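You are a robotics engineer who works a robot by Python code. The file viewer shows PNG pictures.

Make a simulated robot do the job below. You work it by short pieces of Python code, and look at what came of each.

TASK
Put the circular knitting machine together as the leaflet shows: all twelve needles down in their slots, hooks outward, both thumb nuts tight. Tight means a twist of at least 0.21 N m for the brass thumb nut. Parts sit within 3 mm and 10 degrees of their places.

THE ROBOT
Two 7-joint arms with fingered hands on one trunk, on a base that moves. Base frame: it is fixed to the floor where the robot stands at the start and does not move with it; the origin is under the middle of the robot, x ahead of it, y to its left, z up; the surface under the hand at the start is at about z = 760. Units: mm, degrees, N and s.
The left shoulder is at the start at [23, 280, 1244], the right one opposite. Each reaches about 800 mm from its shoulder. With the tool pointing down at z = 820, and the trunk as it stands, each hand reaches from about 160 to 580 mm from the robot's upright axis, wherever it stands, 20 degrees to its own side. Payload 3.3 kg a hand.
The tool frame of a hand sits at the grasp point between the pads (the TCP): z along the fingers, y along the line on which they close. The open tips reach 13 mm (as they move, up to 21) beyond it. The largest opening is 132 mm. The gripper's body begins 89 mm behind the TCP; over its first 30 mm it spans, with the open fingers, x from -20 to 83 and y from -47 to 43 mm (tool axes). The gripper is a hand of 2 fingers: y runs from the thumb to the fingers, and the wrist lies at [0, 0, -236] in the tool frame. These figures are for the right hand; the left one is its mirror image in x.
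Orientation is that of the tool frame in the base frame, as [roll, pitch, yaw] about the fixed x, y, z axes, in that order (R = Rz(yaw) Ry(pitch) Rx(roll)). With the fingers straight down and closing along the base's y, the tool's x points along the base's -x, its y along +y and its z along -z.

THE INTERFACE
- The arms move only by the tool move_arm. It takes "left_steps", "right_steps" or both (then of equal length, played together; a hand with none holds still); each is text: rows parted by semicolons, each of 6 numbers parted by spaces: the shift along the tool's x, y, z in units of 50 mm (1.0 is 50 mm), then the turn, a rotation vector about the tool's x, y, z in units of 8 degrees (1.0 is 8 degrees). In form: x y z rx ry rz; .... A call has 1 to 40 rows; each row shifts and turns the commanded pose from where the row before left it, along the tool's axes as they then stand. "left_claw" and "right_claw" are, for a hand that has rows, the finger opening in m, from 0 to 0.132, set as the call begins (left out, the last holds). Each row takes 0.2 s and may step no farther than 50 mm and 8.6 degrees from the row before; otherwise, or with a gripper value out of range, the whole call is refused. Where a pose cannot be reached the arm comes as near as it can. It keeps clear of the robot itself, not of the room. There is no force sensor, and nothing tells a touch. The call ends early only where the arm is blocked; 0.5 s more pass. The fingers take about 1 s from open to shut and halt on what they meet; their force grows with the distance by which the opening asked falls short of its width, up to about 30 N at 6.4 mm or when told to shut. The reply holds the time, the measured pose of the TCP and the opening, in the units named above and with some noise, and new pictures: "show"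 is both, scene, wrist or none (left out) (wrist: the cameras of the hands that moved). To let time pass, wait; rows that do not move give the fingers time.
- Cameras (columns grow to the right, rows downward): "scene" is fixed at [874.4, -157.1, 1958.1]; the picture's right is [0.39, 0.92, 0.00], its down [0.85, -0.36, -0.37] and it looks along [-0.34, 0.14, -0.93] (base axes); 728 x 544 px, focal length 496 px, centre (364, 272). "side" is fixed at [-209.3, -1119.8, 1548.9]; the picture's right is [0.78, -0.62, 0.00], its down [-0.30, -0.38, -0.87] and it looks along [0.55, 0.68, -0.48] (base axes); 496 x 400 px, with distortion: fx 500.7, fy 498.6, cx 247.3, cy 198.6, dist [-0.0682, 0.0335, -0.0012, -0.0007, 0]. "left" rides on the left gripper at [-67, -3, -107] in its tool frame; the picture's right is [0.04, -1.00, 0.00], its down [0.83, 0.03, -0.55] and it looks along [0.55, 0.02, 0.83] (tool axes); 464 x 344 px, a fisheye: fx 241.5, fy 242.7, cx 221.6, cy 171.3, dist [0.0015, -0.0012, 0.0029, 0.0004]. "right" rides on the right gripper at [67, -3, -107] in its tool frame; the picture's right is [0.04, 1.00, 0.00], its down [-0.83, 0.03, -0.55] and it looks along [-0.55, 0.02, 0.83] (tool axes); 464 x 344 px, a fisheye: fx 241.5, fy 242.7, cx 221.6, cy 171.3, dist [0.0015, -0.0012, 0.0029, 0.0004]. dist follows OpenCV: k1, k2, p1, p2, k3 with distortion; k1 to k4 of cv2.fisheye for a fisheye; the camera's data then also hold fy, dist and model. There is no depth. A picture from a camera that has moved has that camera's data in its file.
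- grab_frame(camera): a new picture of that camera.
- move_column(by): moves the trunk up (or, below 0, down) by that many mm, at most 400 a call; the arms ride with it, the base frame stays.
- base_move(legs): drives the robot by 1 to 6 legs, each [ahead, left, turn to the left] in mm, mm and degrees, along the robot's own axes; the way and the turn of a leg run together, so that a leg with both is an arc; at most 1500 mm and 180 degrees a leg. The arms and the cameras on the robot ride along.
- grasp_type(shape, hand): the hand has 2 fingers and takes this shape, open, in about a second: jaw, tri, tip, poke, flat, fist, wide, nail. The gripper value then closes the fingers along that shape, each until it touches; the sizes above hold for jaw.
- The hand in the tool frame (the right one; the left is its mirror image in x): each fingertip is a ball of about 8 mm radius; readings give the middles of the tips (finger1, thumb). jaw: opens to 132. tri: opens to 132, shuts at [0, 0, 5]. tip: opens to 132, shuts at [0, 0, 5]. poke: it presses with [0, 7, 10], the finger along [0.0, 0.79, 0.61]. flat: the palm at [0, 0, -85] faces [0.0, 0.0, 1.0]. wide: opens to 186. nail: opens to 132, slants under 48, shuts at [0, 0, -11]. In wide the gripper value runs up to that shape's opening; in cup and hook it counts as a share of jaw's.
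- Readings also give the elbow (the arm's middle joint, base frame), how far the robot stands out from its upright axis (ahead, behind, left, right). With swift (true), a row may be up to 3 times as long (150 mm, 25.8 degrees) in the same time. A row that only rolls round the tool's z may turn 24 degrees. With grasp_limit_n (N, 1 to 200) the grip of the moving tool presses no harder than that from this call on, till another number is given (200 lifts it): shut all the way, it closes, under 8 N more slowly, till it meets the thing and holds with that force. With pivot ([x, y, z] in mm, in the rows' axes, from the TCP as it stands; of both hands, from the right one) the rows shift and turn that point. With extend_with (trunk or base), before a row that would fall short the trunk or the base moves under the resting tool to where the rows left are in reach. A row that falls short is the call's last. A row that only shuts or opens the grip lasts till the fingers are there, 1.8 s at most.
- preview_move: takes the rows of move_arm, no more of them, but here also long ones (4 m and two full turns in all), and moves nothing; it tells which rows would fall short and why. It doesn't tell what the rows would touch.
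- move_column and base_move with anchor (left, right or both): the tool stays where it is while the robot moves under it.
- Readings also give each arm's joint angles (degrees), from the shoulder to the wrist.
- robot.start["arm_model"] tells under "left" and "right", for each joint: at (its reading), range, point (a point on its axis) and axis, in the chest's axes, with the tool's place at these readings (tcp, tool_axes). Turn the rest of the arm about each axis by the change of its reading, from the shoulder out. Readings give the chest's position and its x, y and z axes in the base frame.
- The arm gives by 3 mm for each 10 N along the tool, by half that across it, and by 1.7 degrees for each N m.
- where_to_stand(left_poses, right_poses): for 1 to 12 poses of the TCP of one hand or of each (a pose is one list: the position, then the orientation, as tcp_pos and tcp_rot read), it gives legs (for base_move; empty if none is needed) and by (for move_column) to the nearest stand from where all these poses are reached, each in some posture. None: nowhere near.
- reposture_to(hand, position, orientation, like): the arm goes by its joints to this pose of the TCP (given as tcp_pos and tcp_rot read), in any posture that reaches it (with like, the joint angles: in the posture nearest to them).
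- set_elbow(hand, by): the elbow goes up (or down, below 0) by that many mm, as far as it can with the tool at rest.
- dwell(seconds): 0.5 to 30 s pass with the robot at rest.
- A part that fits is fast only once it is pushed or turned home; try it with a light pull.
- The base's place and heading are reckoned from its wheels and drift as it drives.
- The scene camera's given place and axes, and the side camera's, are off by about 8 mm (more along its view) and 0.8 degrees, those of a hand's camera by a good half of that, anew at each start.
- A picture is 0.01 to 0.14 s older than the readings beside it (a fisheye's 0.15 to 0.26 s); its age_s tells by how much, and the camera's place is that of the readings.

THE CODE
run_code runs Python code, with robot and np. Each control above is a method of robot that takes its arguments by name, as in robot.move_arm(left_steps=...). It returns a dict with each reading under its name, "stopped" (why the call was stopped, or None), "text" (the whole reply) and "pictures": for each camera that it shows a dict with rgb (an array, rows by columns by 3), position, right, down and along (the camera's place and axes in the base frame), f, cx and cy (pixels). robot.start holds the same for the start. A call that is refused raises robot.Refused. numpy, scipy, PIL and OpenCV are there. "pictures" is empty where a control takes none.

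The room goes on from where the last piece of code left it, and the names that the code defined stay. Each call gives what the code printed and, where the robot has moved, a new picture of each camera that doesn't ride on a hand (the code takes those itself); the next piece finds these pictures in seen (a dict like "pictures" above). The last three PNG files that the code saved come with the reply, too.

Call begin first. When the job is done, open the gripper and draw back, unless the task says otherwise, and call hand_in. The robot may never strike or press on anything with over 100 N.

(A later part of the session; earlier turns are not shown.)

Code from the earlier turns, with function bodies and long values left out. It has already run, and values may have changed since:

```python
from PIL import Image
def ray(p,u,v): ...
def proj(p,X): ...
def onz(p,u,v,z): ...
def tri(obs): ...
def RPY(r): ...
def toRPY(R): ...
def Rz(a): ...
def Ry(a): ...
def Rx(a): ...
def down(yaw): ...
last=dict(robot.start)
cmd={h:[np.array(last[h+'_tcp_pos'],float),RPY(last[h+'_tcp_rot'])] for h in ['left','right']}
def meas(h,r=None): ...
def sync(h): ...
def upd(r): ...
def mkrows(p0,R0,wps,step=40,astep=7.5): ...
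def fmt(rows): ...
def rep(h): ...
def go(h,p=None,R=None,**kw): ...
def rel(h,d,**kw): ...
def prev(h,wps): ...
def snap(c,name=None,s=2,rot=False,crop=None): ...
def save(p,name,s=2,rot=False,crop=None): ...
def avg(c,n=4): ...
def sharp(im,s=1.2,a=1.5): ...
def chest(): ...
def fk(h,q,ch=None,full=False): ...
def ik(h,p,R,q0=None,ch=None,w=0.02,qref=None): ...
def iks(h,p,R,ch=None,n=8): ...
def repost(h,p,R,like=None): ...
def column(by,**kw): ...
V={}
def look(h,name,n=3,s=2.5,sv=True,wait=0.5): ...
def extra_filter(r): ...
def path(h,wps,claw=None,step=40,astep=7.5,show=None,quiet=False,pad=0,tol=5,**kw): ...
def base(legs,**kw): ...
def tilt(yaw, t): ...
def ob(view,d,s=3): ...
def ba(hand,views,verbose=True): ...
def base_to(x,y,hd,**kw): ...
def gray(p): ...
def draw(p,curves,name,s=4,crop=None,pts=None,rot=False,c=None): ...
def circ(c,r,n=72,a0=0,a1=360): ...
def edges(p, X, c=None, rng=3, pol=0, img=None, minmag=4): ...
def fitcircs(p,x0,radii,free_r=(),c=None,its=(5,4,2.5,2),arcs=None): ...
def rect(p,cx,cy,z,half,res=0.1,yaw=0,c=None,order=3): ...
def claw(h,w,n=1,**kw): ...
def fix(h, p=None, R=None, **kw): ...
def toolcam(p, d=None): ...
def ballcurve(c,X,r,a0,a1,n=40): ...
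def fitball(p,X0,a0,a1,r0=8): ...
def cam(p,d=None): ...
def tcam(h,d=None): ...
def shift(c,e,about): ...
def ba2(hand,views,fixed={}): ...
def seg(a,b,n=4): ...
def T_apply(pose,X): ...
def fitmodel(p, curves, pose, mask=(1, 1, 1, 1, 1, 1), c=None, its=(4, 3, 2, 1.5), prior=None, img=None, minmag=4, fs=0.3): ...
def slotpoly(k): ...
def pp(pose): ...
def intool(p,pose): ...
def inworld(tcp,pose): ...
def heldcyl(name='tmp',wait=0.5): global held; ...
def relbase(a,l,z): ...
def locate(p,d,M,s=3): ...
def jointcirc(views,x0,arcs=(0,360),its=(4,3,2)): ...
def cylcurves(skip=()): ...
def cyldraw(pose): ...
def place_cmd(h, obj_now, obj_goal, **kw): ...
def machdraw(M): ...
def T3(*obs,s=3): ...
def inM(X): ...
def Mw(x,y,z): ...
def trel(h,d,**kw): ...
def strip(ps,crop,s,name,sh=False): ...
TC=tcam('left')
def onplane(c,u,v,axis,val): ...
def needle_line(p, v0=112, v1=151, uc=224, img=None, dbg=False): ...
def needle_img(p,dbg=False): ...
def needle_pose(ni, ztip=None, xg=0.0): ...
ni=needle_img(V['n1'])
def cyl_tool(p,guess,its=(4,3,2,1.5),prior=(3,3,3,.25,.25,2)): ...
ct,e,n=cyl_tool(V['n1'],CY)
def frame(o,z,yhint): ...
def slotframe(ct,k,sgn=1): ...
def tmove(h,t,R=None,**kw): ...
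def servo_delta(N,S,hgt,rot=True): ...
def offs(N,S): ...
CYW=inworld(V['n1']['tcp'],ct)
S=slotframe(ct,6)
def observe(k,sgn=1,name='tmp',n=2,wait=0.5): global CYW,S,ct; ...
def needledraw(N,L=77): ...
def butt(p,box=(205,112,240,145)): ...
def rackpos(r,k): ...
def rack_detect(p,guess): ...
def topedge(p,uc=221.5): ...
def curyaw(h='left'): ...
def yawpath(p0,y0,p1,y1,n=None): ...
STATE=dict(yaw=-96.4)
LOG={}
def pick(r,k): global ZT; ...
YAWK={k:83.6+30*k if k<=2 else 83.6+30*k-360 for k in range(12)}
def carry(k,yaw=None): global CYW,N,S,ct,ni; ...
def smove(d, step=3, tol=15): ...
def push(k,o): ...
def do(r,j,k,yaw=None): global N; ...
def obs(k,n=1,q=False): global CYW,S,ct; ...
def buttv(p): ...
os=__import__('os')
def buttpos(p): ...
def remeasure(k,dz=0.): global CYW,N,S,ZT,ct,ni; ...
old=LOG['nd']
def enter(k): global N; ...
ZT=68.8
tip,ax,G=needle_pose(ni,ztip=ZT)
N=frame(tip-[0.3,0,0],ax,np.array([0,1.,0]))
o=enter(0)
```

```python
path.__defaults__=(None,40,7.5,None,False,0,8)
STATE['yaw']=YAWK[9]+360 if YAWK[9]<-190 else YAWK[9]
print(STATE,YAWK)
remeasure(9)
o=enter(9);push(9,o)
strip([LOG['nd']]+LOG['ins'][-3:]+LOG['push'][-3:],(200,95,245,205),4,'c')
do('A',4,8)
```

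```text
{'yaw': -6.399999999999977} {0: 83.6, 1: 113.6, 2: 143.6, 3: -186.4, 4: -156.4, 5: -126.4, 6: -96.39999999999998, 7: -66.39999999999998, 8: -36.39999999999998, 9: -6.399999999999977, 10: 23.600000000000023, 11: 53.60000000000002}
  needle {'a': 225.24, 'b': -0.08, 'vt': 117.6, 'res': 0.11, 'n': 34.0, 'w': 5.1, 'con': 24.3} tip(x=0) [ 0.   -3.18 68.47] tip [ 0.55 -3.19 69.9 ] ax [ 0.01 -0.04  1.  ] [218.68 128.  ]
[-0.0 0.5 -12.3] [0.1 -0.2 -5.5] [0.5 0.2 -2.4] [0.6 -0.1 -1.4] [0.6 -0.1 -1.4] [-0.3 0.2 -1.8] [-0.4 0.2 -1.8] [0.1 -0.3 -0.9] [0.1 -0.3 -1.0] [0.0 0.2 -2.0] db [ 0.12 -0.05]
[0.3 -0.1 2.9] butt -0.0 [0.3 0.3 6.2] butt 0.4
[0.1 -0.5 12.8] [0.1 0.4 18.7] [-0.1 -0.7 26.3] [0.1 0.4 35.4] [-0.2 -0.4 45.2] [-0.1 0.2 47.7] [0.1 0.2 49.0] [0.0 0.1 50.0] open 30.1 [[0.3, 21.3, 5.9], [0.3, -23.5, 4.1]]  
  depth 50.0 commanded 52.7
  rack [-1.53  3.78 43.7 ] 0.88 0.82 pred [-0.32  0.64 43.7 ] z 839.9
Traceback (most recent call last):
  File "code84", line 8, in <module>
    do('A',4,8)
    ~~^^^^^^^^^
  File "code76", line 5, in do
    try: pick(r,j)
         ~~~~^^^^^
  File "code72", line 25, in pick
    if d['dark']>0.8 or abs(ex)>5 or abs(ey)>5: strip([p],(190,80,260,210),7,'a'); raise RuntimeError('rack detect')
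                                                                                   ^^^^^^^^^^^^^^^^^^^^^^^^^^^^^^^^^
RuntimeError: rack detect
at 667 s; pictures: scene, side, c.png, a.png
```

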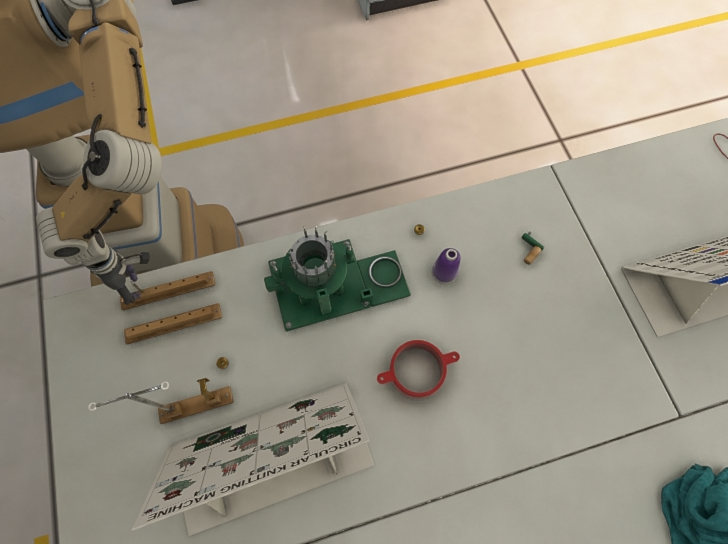

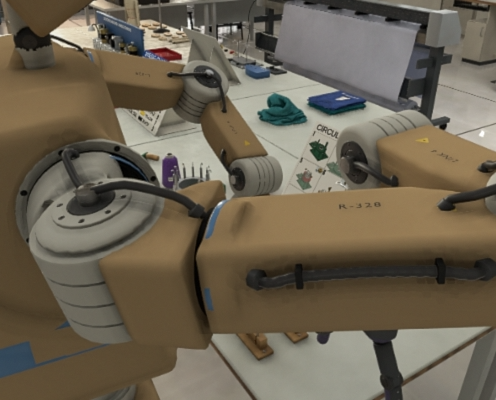

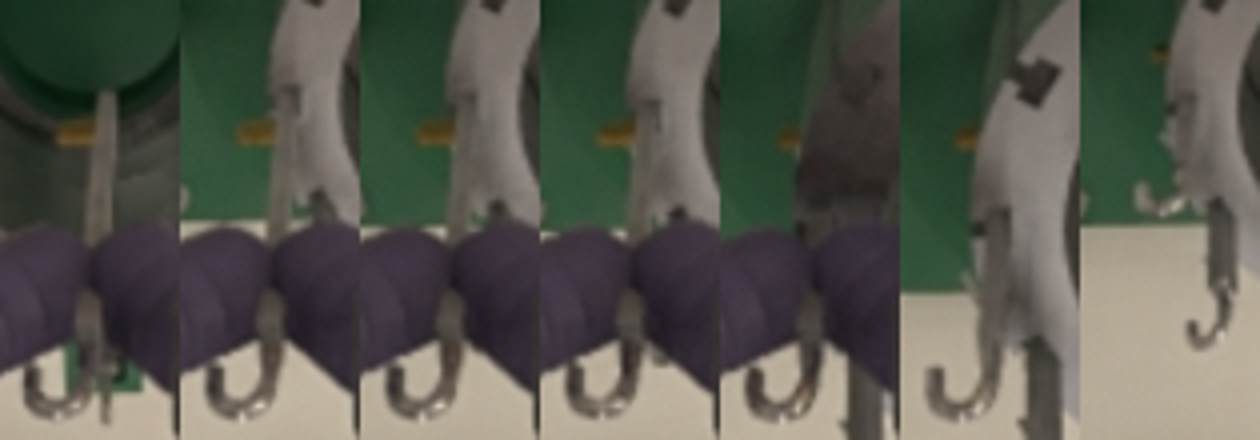

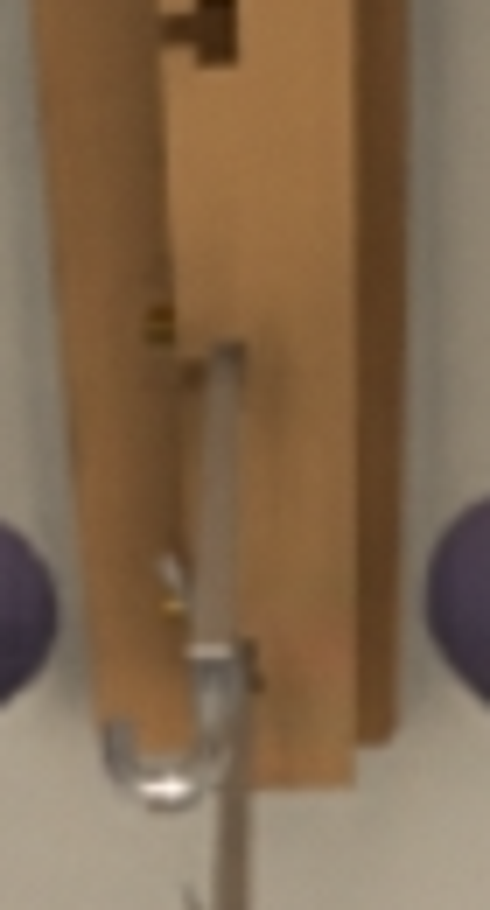

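```python
_rd=rack_detect
def rack_detect(p,guess):
    d=_rd(p,guess); d['dark']=d['dark']*0.88; return d
rel('left',[0,0,50],step=10,quiet=True)
do('A',4,8); os.replace('a.png','c.png')
do('A',5,7)
```

```text
rack [-1.55  4.35 44.8 ] 1.45 0.5 pred [ 1.81 -0.1  44.8 ] z 841.0
  rack [-0.91  3.09 45.1 ] 0.24 0.7 pred [ 1.09 -0.22 45.1 ] z 841.3
  rack [-0.63  2.29 44.2 ] -0.61 0.52 pred [ 1.65 -0.58 44.2 ] z 840.4
open 9.1 [[0.3, 13.6, 6.6], [-0.8, -13.1, 4.8]]  
open 0.0 [[-0.1, 6.5, 4.7], [0.2, -6.3, 4.1]]  
  zs [np.float64(840.4), np.float64(840.4), np.float64(840.4)] ZT 68.85 open 0.0 [[-0.1, 6.5, 4.7], [-0.3, -6.3, 2.5]] (np.float64(175.05), 58) (np.float64(175.05), 45)
  needle {'a': 227.35, 'b': -0.16, 'vt': 117.15, 'res': 0.1, 'n': 34.0, 'w': 5.5, 'con': 38.93} tip(x=0) [ 0.   -5.9  69.18] tip [-0.13 -5.89 68.85] ax [-0.   -0.09  1.  ] (np.float64(175.0), 25)
  cyl [409.55 -85.02 926.79   0.28   0.55  -6.64] 0.12 220
[-0.6 -0.5 -11.4] [1.1 -0.2 -5.4] [-0.4 -0.4 -2.2] [-0.1 0.1 -1.4] db [0.07 0.1 ]
[-0.1 -0.3 3.3] butt 0.0 [0.1 -0.0 6.6] butt -0.1
[0.0 -0.4 12.6] [0.4 0.4 18.5] [-0.2 0.3 26.5] [-0.1 0.1 36.0] [-0.1 -0.4 45.0] [0.1 0.4 47.2] [0.4 0.2 48.5] [0.3 0.3 48.8] open 28.7 [[0.3, 20.9, 4.8], [-0.3, -22.4, 4.6]]  
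  depth 48.8 commanded 52.5
  rack [ 0.68  4.   45.5 ] 1.1 0.58 pred [ 1.37  0.61 45.5 ] z 841.7
  rack [-0.05  3.39 45.1 ] 0.39 0.66 pred [ 0.59 -0.   45.1 ] z 841.3
  rack [-0.81  2.41 44.4 ] -0.54 0.51 pred [ 1.14 -1.37 44.4 ] z 840.6
open 8.4 [[-0.3, 9.4, 4.2], [-0.4, -10.0, 3.4]]  
open 0.0 [[0.2, 5.6, 5.7], [0.5, -5.5, 4.6]]  
  zs [np.float64(840.6), np.float64(840.6), np.float64(840.5)] ZT 69.0 open 0.0 [[0.2, 5.6, 5.7], [0.1, -5.2, 3.3]] (np.float64(175.05), 58) (np.float64(175.0), 55)
  needle {'a': 227.08, 'b': -0.13, 'vt': 117.3, 'res': 0.12, 'n': 34.0, 'w': 5.25, 'con': 38.91} tip(x=0) [ 0.   -5.35 68.9 ] tip [ 0.04 -5.35 69.  ] ax [ 0.   -0.07  1.  ] (np.float64(175.15), 30)
  cyl [409.78 -85.38 927.62   0.52   0.02  -6.52] 0.17 209
[0.8 -0.3 -12.9] [0.3 -0.3 -4.8] [0.0 -0.6 -1.7] [-0.5 0.2 -1.0] [-0.5 0.3 -1.1] [0.1 -0.8 -2.2] [-0.3 0.4 -1.1] [-0.2 0.3 -1.2] [1.1 -0.0 -2.6] [-0.6 -0.3 -1.4] [-0.2 0.1 -1.8] db [ 0.26 -0.14]
[-0.3 -0.2 3.1] butt 0.0 [0.1 -0.2 6.3] butt 0.3
[0.1 -0.0 13.3] [0.5 0.1 18.1] [-0.3 -0.4 26.1] [-0.1 0.2 35.4] [-0.3 0.5 44.4] [-0.2 1.6 45.5] [0.8 0.2 49.3] [1.5 -0.1 49.9] [1.5 -0.1 50.7] open 30.5 [[0.0, 21.7, 4.7], [-0.2, -22.6, 4.8]]  
  depth 50.7 commanded 54.4
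at 756 s; pictures: scene, side, c.png, a.png
```

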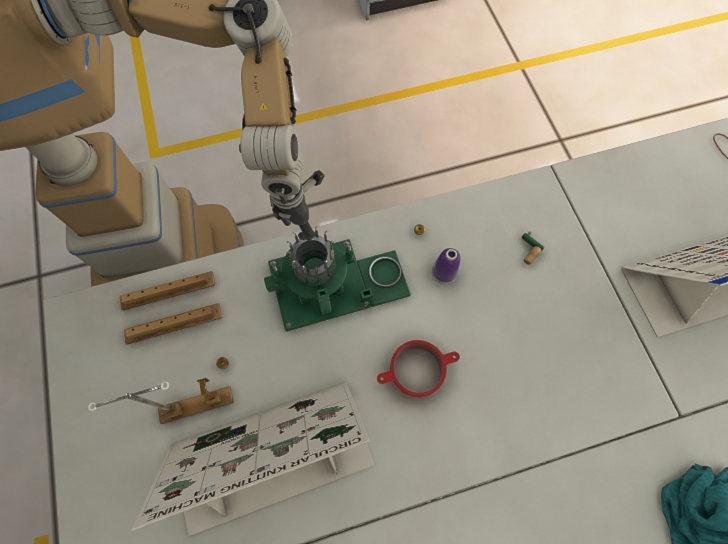

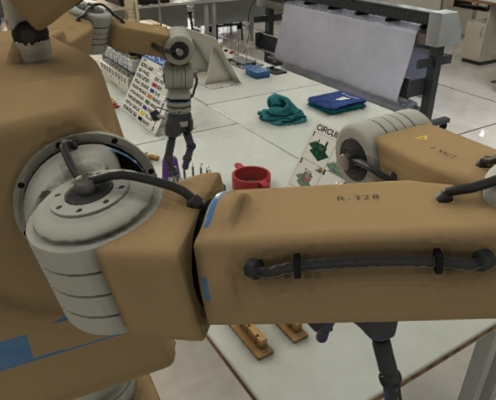

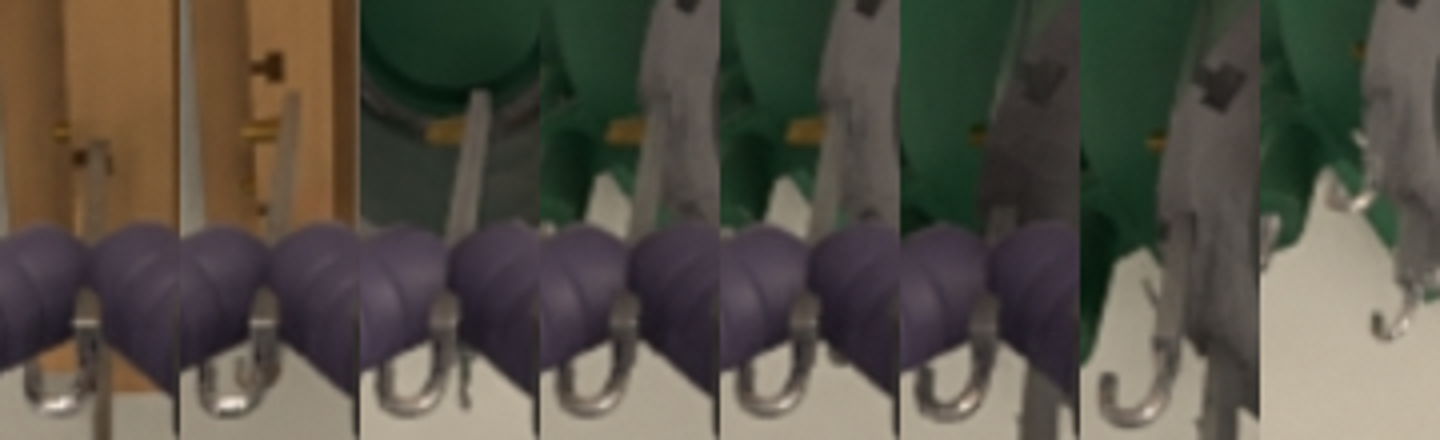

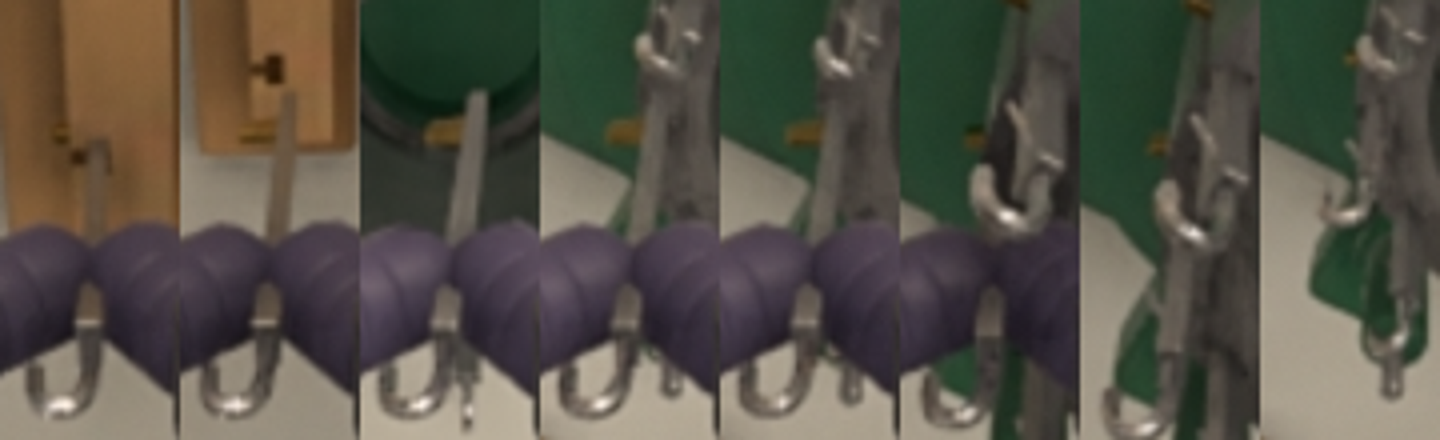

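```python
c0=np.array([409.7,-86.2,927.3]);CYW=(c0,Rz(-6.45))
sync('left')
path('left',[([360,-100,1030],down(-50)),([320,-76,1020],down(-6.4))],claw=132,step=25,quiet=True)
go('left',[325,-76,950],tilt(-6.4,32),step=15,astep=4)
p=look('left','v1',sv=False,n=4)
ps,e,n=fitmodel(p,cylcurves(),CYW,prior=(2,2,2,.2,.2,.3));print(pp(ps),e)
def ringpts(ps,r,z): return T_apply(ps,np.array([Rz(30*k)@[r,0,z] for k in range(12)]))
draw(p,[],'a',7,(130,50,320,220),pts=np.r_[ringpts(ps,53,-33),ringpts(ps,48.5,41)],rot=True);
print(LOG['depth'])
```

```text
left pos [324.4 -74.8 949.2] rot [179.9 -31.7  -6.3] err [-0.6  1.2 -0.8] aerr [-0.05  0.31  0.05] open 131.9 q [ 101.  108. -133.  116.  -28.  -20.   -0.] t 759.9
[414.35 -87.1  923.32   0.3    1.24  -7.46] 0.24495066211090907
{5: np.float64(49.84416424900421), 4: np.float64(50.20791004578594), 3: np.float64(49.151070487460146), 2: np.float64(48.694178638707115), 1: np.float64(47.53785770431024), 0: np.float64(48.990581372274306), 11: np.float64(49.56883790847863), 10: np.float64(49.30542005614344), 9: np.float64(49.97999441414605), 8: np.float64(48.83347175405775), 7: np.float64(50.69433709709551)}
at 760 s; pictures: scene, side, a.png
```

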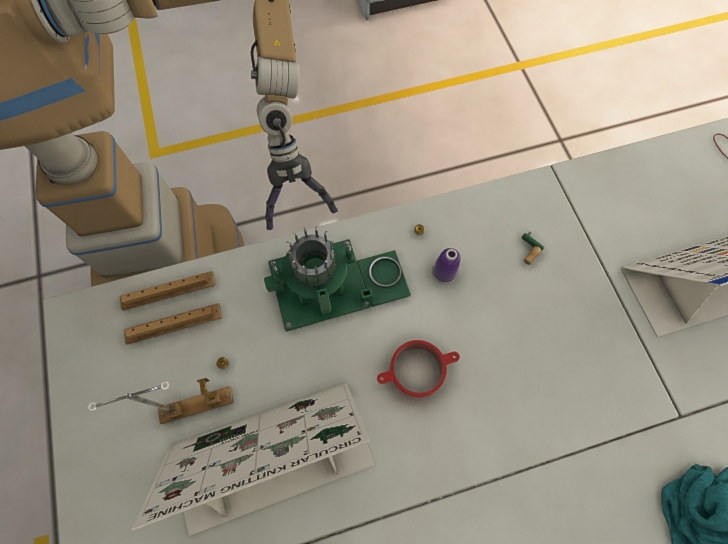

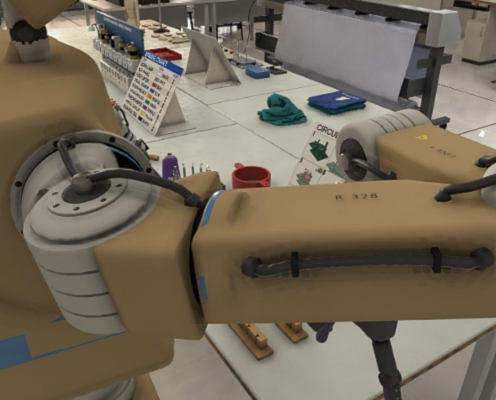

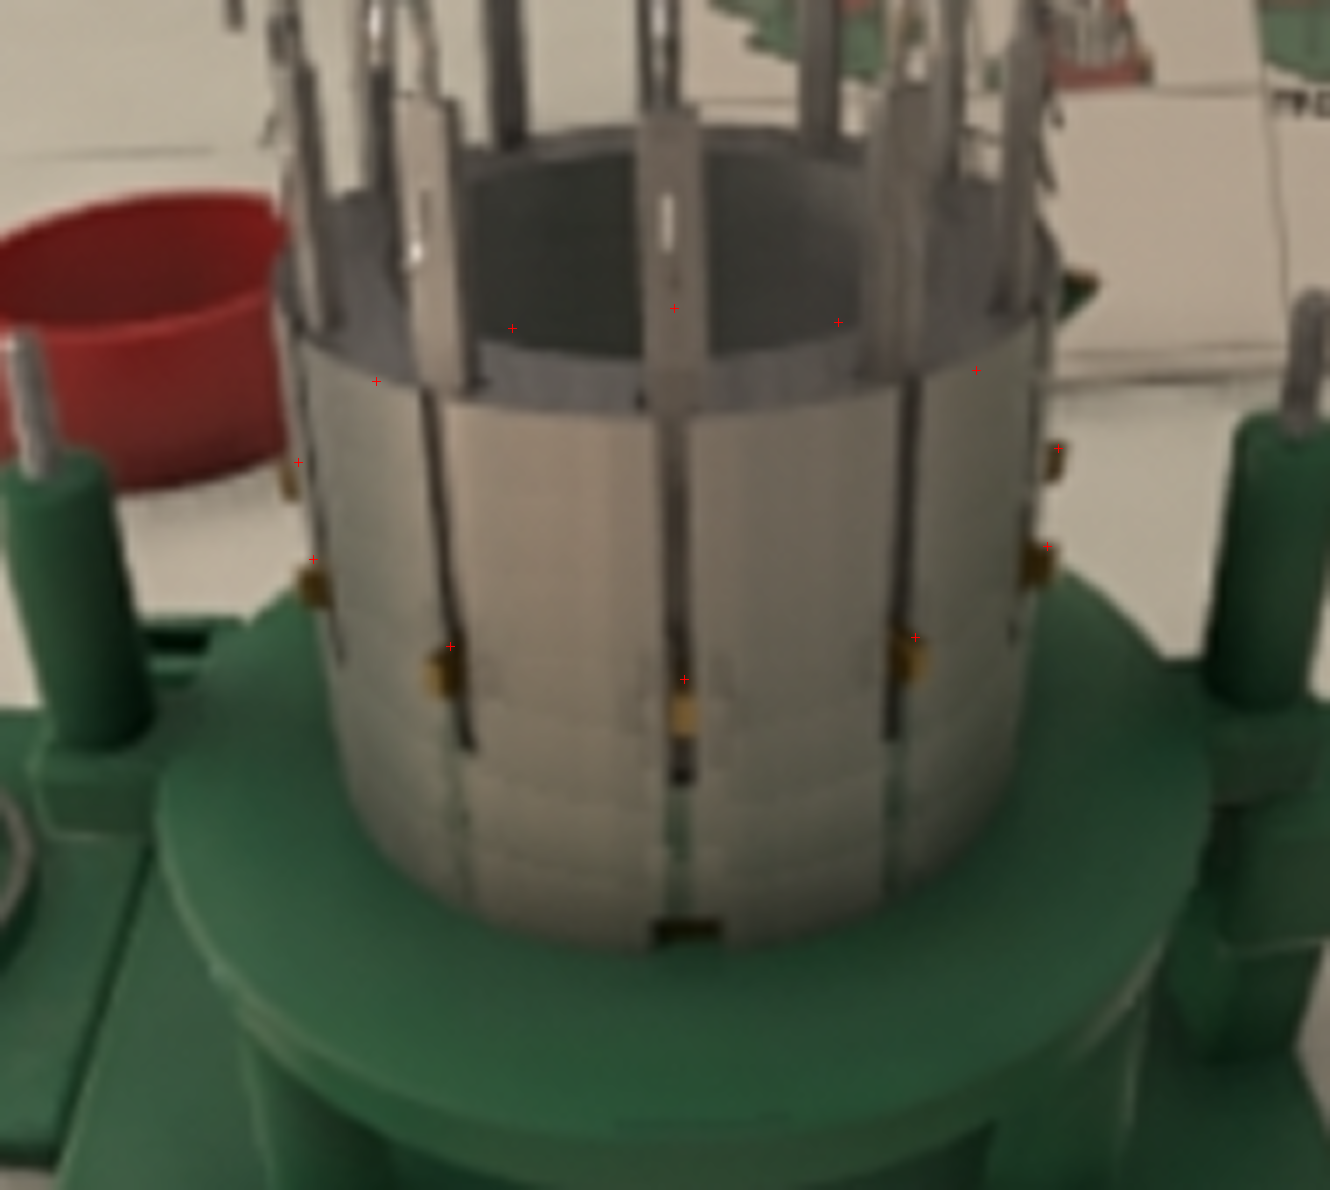

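```python
go('left',[325,-66,922],tilt(-6.4,36),step=12,astep=4)
p=look('left','v2',sv=False,n=4)
print(cam(p)['position'])
ps=(c0+[0,0,0],Rz(-6.45))
draw(p,[],'a',8,(140,150,310,270),pts=np.r_[ringpts(ps,45,27.5),ringpts(ps,48.5,41)],rot=True);
```

```text
left pos [324.  -66.1 921.2] rot [179.9 -35.4  -6.2] err [-1.  -0.1 -0.8] aerr [-0.01  0.61  0.14] open 131.9 q [  94.  105. -139.  112.  -10.  -17.   -5.] t 761.3
[208.27 -51.15 965.5 ]
at 762 s; pictures: scene, side, a.png
```

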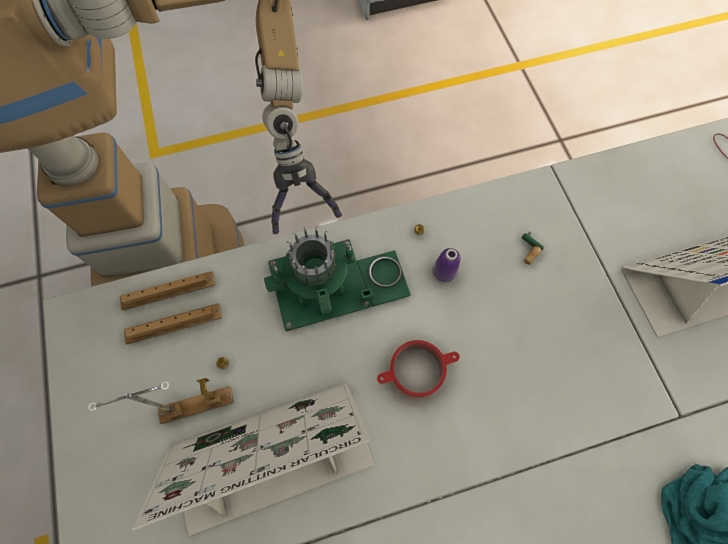

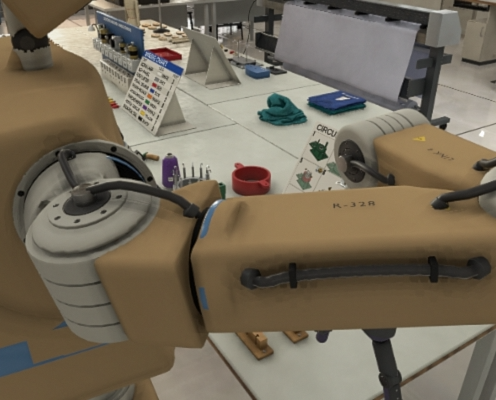

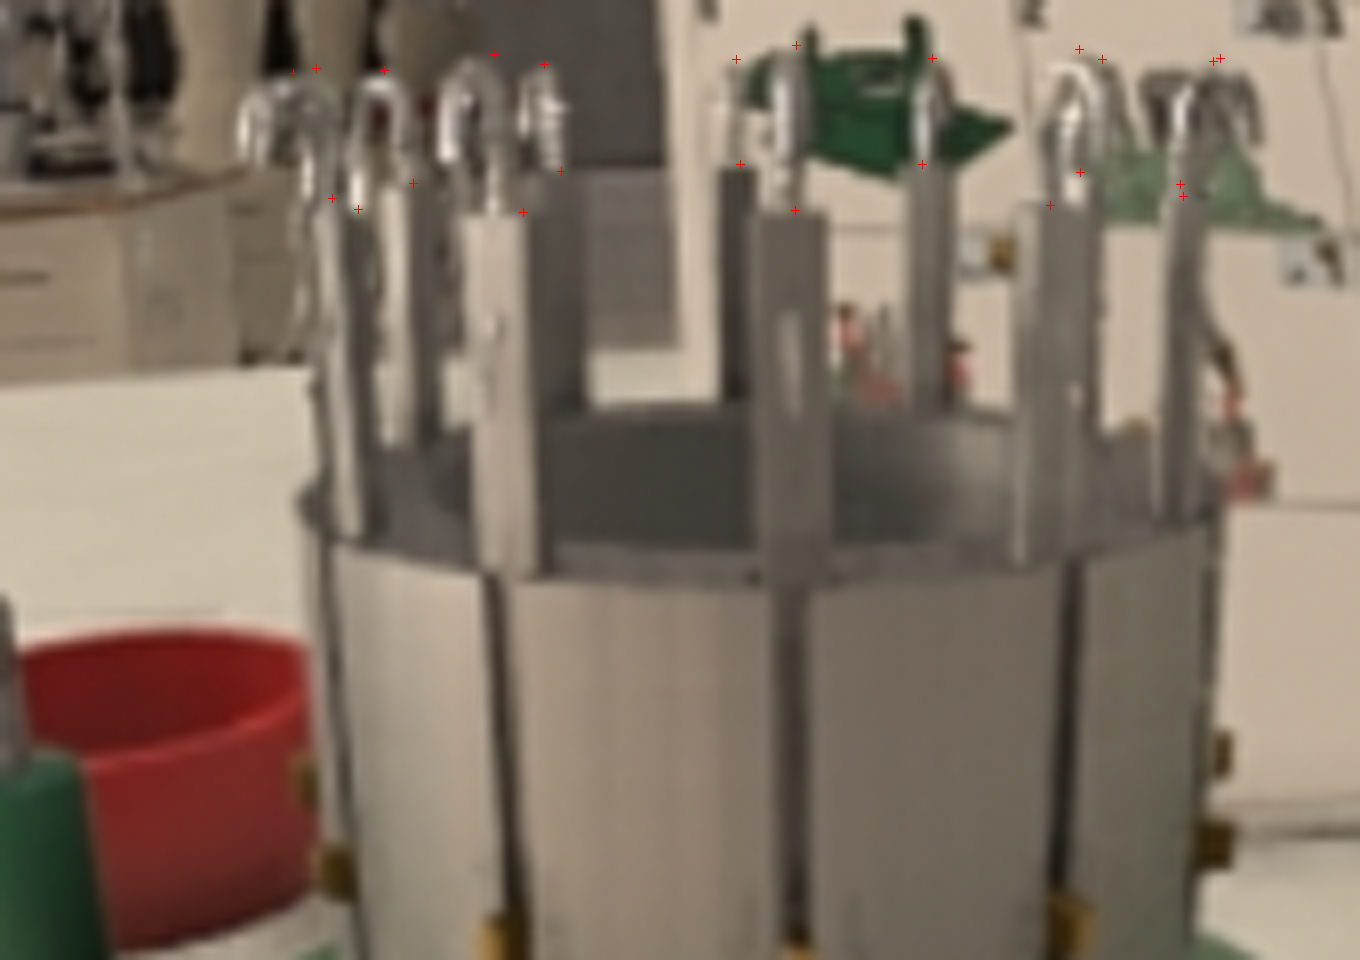

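```python
print('left finger inner', [onplane(TC,U/3,W/3,0,0)[1:].round(0).tolist() for U,W in ((335,510),(320,600),(308,700),(340,790),(380,890),(418,980),(445,1025))])
print('thumb inner', [onplane(TC,U/3,W/3,0,0)[1:].round(0).tolist() for U,W in ((1016,485),(1031,580),(1024,715),(995,800),(960,880),(932,950),(905,1020))])
print('at 100', [onplane(TC,U/3,W/3,0,0)[1:].round(0).tolist() for U,W in ((385,560),(368,600),(313,720),(340,800),(380,890),(418,980))])
go('left',[330,-76,1030],tilt(-6.4,10),step=25)
go('left',[380,-200,1100],down(-6.4))
r=base_to(-20,-240,-7)
r=base_to(100,-240,-7)
```

```text
left finger inner [[65.0, 5.0], [57.0, -22.0], [50.0, -43.0], [40.0, -58.0], [31.0, -71.0], [25.0, -81.0], [21.0, -85.0]]
thumb inner [[-67.0, 6.0], [-58.0, -22.0], [-46.0, -49.0], [-37.0, -61.0], [-30.0, -71.0], [-26.0, -78.0], [-22.0, -85.0]]
at 100 [[48.0, -11.0], [48.0, -22.0], [48.0, -47.0], [40.0, -59.0], [31.0, -71.0], [25.0, -81.0]]
left pos [ 328.1  -75.9 1029.4] rot [180.   -9.9  -6.7] err [-1.9  0.1 -0.6] aerr [ 0.01  0.1  -0.3 ] open 131.9 q [ 99.  91. -99. 108. -81.  -4.  22.] t 763.3
left pos [ 381.4 -199.7 1099.9] rot [179.8   0.2  -6.3] err [ 1.4  0.3 -0.1] aerr [-0.18  0.22  0.1 ] open 131.9 q [ 129.   54. -131.   99.  -79.   20.   45.] t 765.8
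None [] [-23.1, -237.2, -6.9] [423.0, 299.0, 582.0, 507.0]
left pos [ 404.5  146.7 1099.5] rot [179.7   0.1  -1.6] err [0. 0. 0.] aerr [0. 0. 0.] open 131.9 q [ 129.   54. -131.   99.  -79.   20.   44.] t 768.4
right pos [ 248.3 -520.  1045.6] rot [179.9  -0.1 173.1] err [0. 0. 0.] aerr [0. 0. 0.] open 131.8 q [102.  40. -98. 130. -84.   6.  90.] t 768.4
None [] [105.1, -240.1, -7.1] [421.0, 302.0, 581.0, 509.0]
left pos [ 526.1  142.6 1100.6] rot [179.8   0.   -1.5] err [0. 0. 0.] aerr [0. 0. 0.] open 131.9 q [ 129.   55. -131.  100.  -79.   20.   45.] t 770.1
right pos [ 370.3 -523.9 1046.2] rot [179.9   0.2 173.2] err [0. 0. 0.] aerr [0. 0. 0.] open 131.8 q [102.  40. -98. 131. -84.   6.  90.] t 770.1
at 770 s; pictures: scene, side
```

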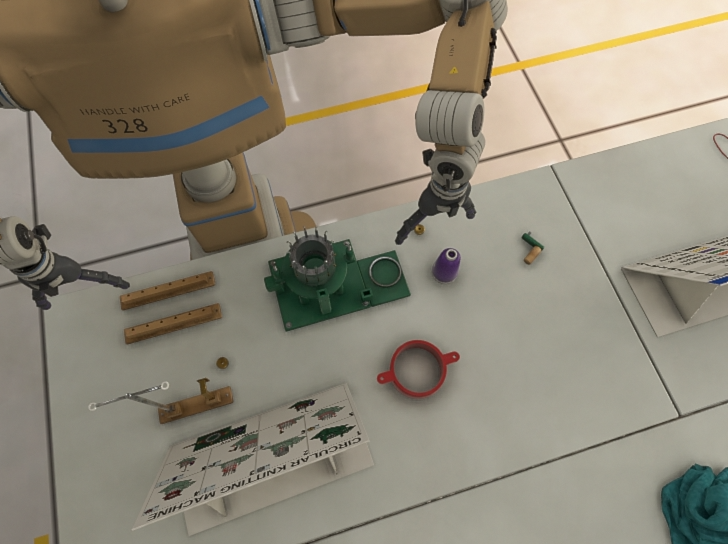

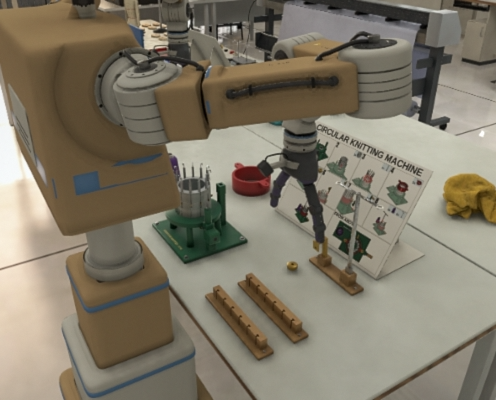

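```python
go('right',relbase(280,-270,1130),down(173))
column(-110)
go('left',[690,50,900],tilt(-6,15),step=25)
p=look('left','q1',s=3)
r=upd(robot.grasp_type(shape='wide',hand='left'));print(r['left_opening'],r['left_fingertips'])
ims=[snap('left')]
for w in (150,124,110):
    claw('left',w,3);ims.append(look('left','w%d'%w,sv=False,n=1))
save(np.vstack([np.hstack([q['rgb'] for q in ims[:2]]),np.hstack([q['rgb'] for q in ims[2:]])]),'a',1.6)
```

```text
right pos [ 350.9 -544.1 1129.8] rot [179.7   0.2 173.1] err [ 1.32 -1.46 -0.2 ] aerr [ 0.27 -0.23  0.1 ] open 131.8 q [ 128.   45. -108.  137.  -77.   24.   90.] t 771.2
None [112.0, -240.8, 1218.2] [[0.9924, -0.121, -0.0227], [0.121, 0.9926, -0.0005], [0.0226, -0.0022, 0.9997]] [-500.0, 261.0]
left pos [525.9 141.2 990.9] rot [179.8   0.1  -1.6] err [0. 0. 0.] aerr [0. 0. 0.] open 131.9 q [ 125.   57. -122.   99.  -84.   17.   44.] t 773.1
right pos [ 352.5 -543.8 1020.4] rot [179.8   0.1 173.1] err [0. 0. 0.] aerr [0. 0. 0.] open 131.8 q [122.  46. -99. 137. -83.  24.  91.] t 773.1
left pos [691.6  49.3 898.3] rot [-180.   -14.7   -6.1] err [ 1.6 -0.7 -1.7] aerr [ 0.03  0.3  -0.1 ] open 131.9 q [ 103.   33. -124.   68.  -56.   10.   40.] t 775.3
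183.5 [[0.7, 100.4, -11.6], [0.3, -100.4, -15.5]]
open 148.6 [[-0.9, 82.6, 0.6], [-0.3, -83.5, -1.7]]  
open 123.1 [[-0.6, 69.8, 5.9], [0.5, -70.6, 5.1]]  
open 107.0 [[0.4, 62.3, 5.9], [0.9, -62.6, 4.4]]
at 783 s; pictures: scene, side, q1.png, a.png
```

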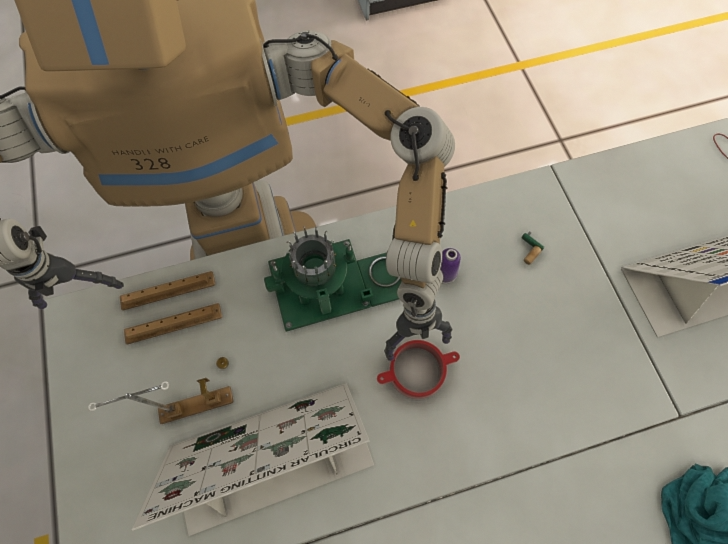

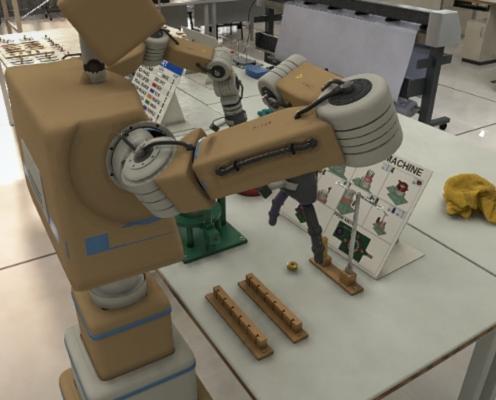

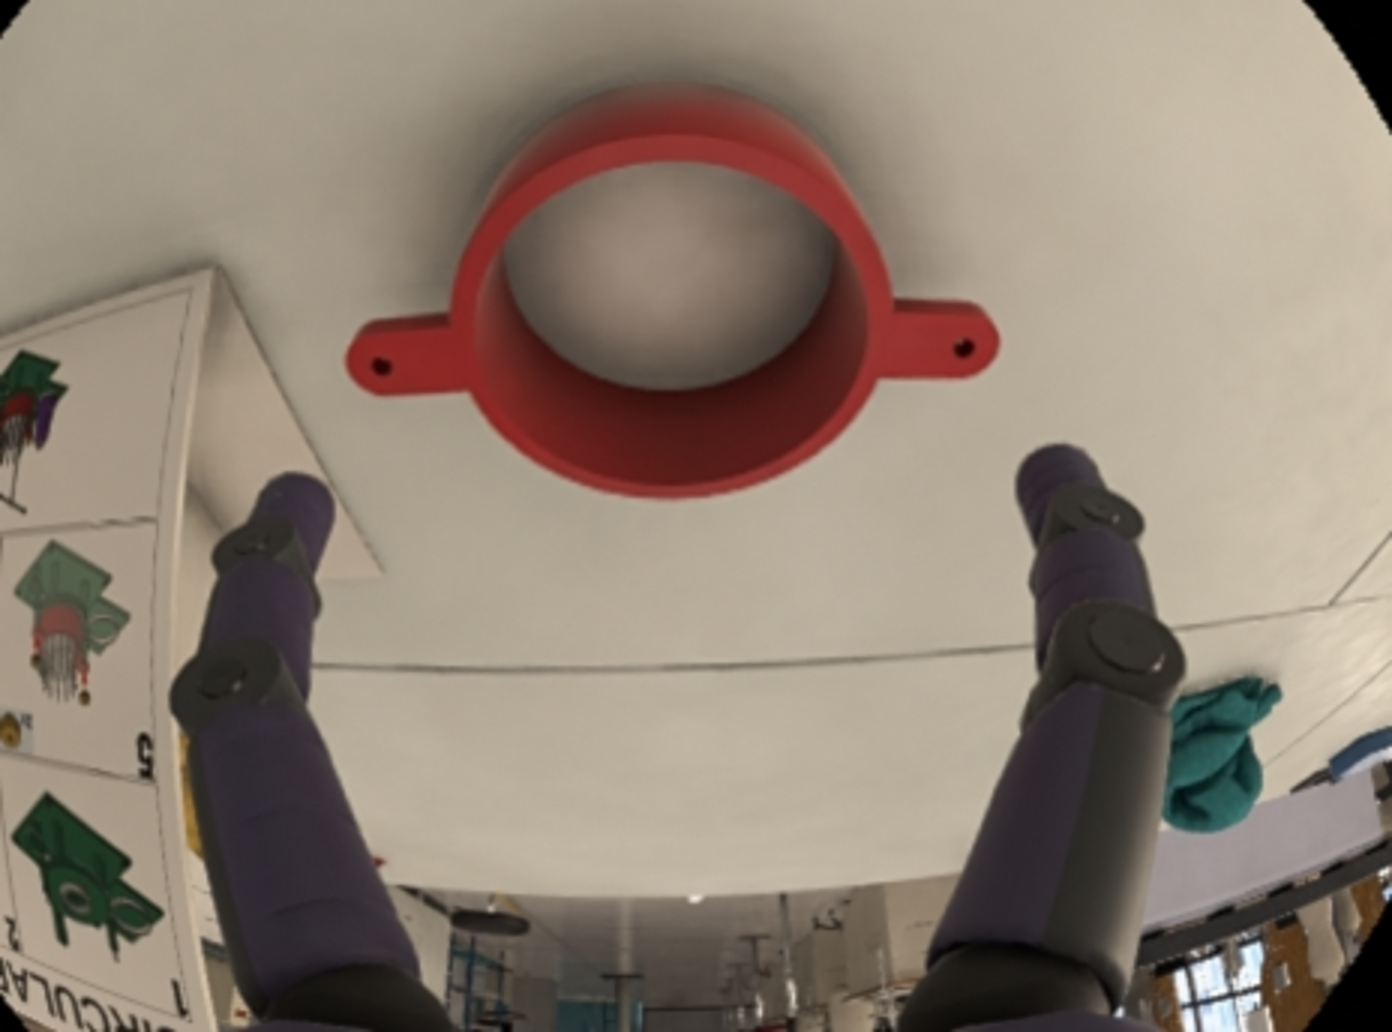

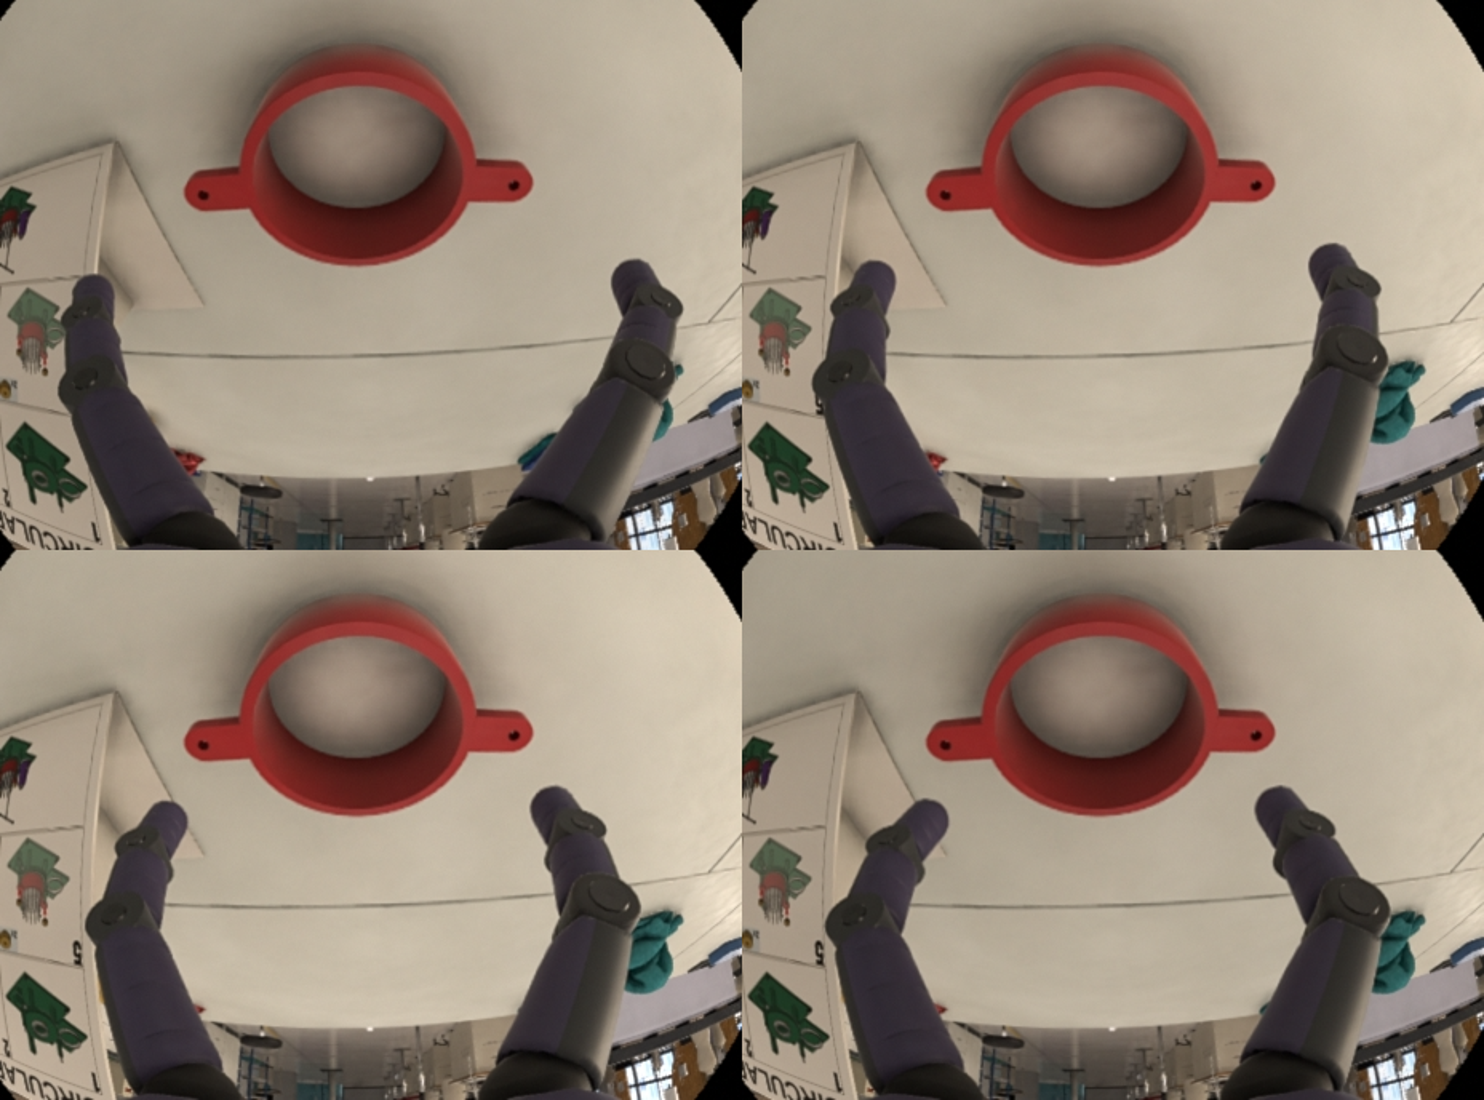

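```python
p=V['q1'];c=cam(p)
def darkspot(p,u,v,r=4):
    lum=p['rgb'].astype(float).sum(2)/3;u,v=int(round(u)),int(round(v))
    sub=lum[v-r:v+r+1,u-r:u+r+1];w=np.clip(0.5*(sub.min()+np.median(sub))-sub,0,None);vv,uu=np.mgrid[v-r:v+r+1,u-r:u+r+1]
    return (w*uu).sum()/w.sum(),(w*vv).sum()/w.sum()
h1=darkspot(p,381/3-.33,366/3-.33);h2=darkspot(p,963/3-.33,347/3-.33);print(h1,h2)
for z in (808,812,816):
    a,b=onz(c,*h1,z),onz(c,*h2,z);print(z,a,b,np.linalg.norm(a-b),(a+b)/2,np.degrees(np.arctan2(*(b-a)[[1,0]]))-90)
redch=lambda p:(p['rgb'][:,:,0].astype(np.float32)-p['rgb'][:,:,1])
a,b=onz(c,*h1,812),onz(c,*h2,812);cen=(a+b)/2
im=rect(p,*cen,105,0.2,yaw=-6);Image.fromarray(im).save('a.png')
for U,W in ((680,135),(680,161),(672,498),(672,486)): print(np.linalg.norm((onz(c,U/3-.33,W/3-.33,812)-cen)[:2]))
for z in (758,760,762): print(z,np.linalg.norm((onz(c,675/3-.33,390/3-.33,z)-cen)[:2]),np.linalg.norm((onz(c,680/3-.33,83/3-.33,z)-cen)[:2]))
print('wide 124',[onplane(TC,(U)/1.6,(W-550)/1.6,0,0)[1:].round(0).tolist() for U,W in ((186,820),(172,870),(163,925),(180,975),(222,1070))])
```

```text
(np.float64(126.70588235294119), np.float64(121.83491461100569)) (np.float64(321.10596026490066), np.float64(115.8385761589404))
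808 [711.57 -41.84 808.  ] [731.81 136.78 808.  ] 179.76073800803118 [721.69  47.47 808.  ] -6.465687775267597
812 [708.95 -39.44 812.  ] [728.73 135.05 812.  ] 175.6052761145397 [718.84  47.8  812.  ] -6.465687775267625
816 [706.33 -37.04 816.  ] [725.64 133.32 816.  ] 171.44981422104811 [715.99  48.14 816.  ] -6.465687775267611
63.57898648014723
56.76013226723996
62.6961857409727
56.71349212078394
758 58.8972297087511 62.54352133274312
760 57.28044763879802 63.06827503467777
762 55.66366834511155 63.59313630713394
wide 124 [[62.0, 6.0], [56.0, -22.0], [50.0, -44.0], [40.0, -59.0], [25.0, -80.0]]
at 783 s; pictures: a.png
```

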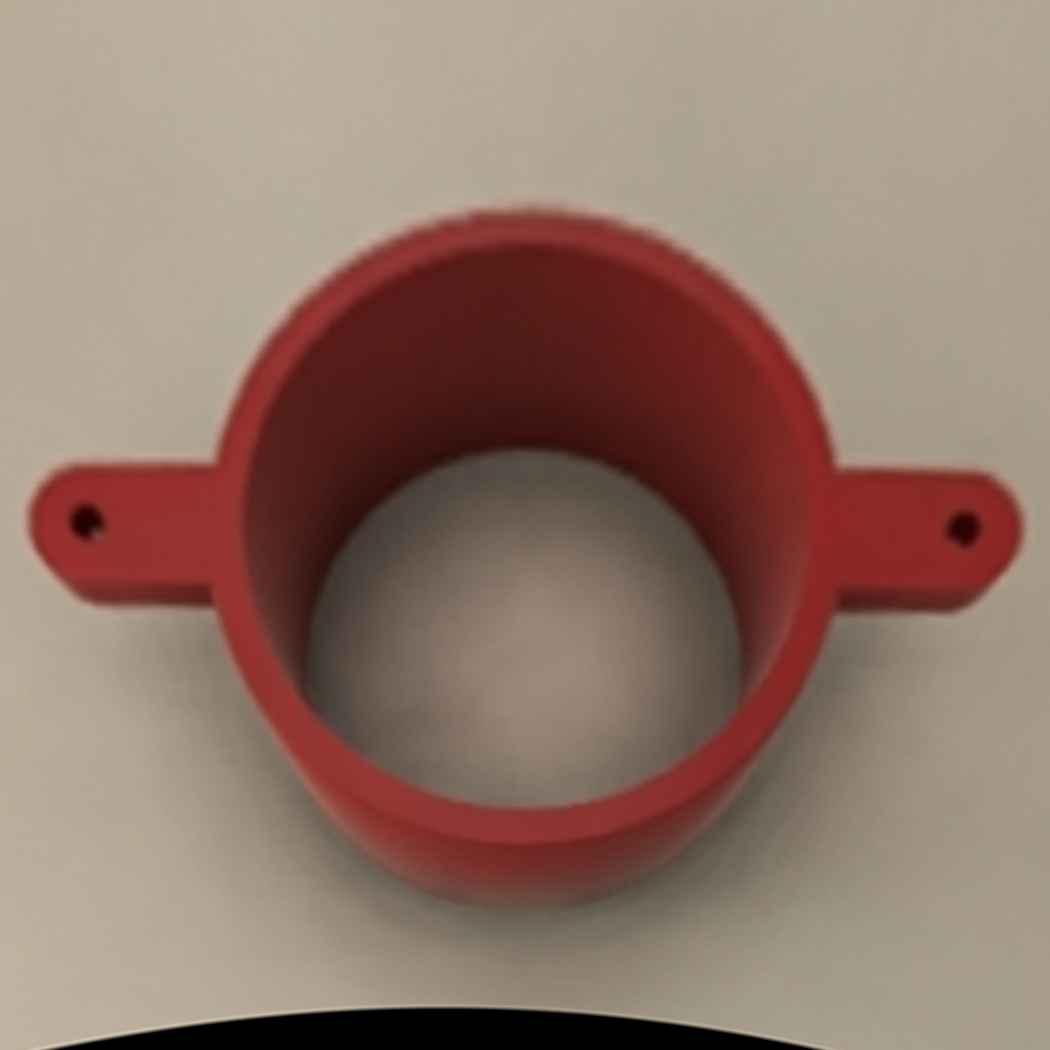

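```python
print(T3(('v1',(320-1-(20+.5)/7+.5)*3,(220-1-(328+.5)/7+.5)*3),('n1',677,92)))
c,C=chest()
for A in (120,-120):
  for top in (True,False):
    R=tilt(A-6.4,-52) if top else tilt(A-6.4+180,52)
    print('A',A,'camera on top' if top else 'camera below',R[:,2])
    for nm,P_,chs in (('pick',[719,48,803],[(c+[0,0,dz],C) for dz in (0,-70)]),('place',[410,-86,895],[(c+[-130,dy,40],C) for dy in (0,-250)]),('over',[410,-86,1020],[(c+[-130,dy,40],C) for dy in (0,-250)])):
        for ch in chs:
            best=min([ik('left',np.array(P_,float),R,q0,ch) for q0 in ([90,30,-120,70,-30,0,120],[90,30,-120,70,-30,0,-60],[70,30,-80,70,-30,0,-140])],key=lambda t:t[1])
            print('   ',nm,ch[0].round(0),best[0].round(0),round(best[1],1))
```

```text
(array([419.89,   0.83, 913.9 ]), np.float64(0.4))
A 120 camera on top [ 0.32 -0.72 -0.62]
    pick [ 113. -242. 1216.] [  63.   29. -111.   12.   -0.   62.  159.] 11.1
    pick [ 113. -242. 1146.] [  71.   35. -131.   19.   32.   62. -167.] 0.0
    place [ -17. -242. 1256.] [ 21.  52. -32. 105. -49.  -5. 137.] 0.0
    place [ -17. -492. 1256.] [ 33.  76. -52.  70. -47.  44. 117.] 0.0
    over [ -17. -242. 1256.] [ 47.  65. -44. 121. -52.  -0. 164.] 0.0
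    over [ -17. -492. 1256.] [ 53.  88. -58.  85. -55.  44. 129.] 0.0
A 120 camera below [ 0.32 -0.72 -0.62]
    pick [ 113. -242. 1216.] [  63.   29. -111.   12.   -0.   62.  -21.] 11.2
    pick [ 113. -242. 1146.] [  75.   38. -108.   29.  -21.   59.  -34.] 0.0
    place [ -17. -242. 1256.] [ 35.  60. -56. 107. -34.  -1. -37.] 0.0
    place [ -17. -492. 1256.] [ 41.  78. -66.  72. -38.  46. -57.] 0.0
    over [ -17. -242. 1256.] [ 61.  70. -64. 121. -42.   1. -14.] 0.0
    over [ -17. -492. 1256.] [ 59.  88. -64.  85. -54.  44. -51.] 0.0
A -120 camera on top [ 0.47  0.63 -0.62]
    pick [ 113. -242. 1216.] [  63.    7.  -78.   32.  -42.  -71. -123.] 0.0
    pick [ 113. -242. 1146.] [  63.   13.  -60.   48.  -59.  -87. -119.] 0.0
    place [ -17. -242. 1256.] [  95.  -23. -141.   82.  -84.   -3.  -15.] 15.5
    place [ -17. -492. 1256.] [  12.   39.  -26.  115.  -41. -108. -144.] 0.0
    over [ -17. -242. 1256.] [ 119.  -23. -134.   97.  -84.   12.  -15.] 8.2
    over [ -17. -492. 1256.] [ 123.   21. -147.  128.  -84.  -20.  -19.] 9.7
A -120 camera below [ 0.47  0.63 -0.62]
    pick [ 113. -242. 1216.] [ 58.  10. -71.  40. -29. -78.  43.] 0.0
    pick [ 113. -242. 1146.] [ 58.  15. -56.  56. -42. -92.  43.] 0.0
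    place [ -17. -242. 1256.] [  95.  -23. -141.   82.  -84.   -3.  165.] 15.5
    place [ -17. -492. 1256.] [  24.   51.  -54.  116.   -4. -106.   21.] 0.0
    over [ -17. -242. 1256.] [ 119.  -23. -134.   97.  -84.   12.  165.] 8.2
    over [ -17. -492. 1256.] [ 123.   21. -147.  128.  -84.  -20.  161.] 9.8
at 783 s; pictures: none, as the robot has not moved
```

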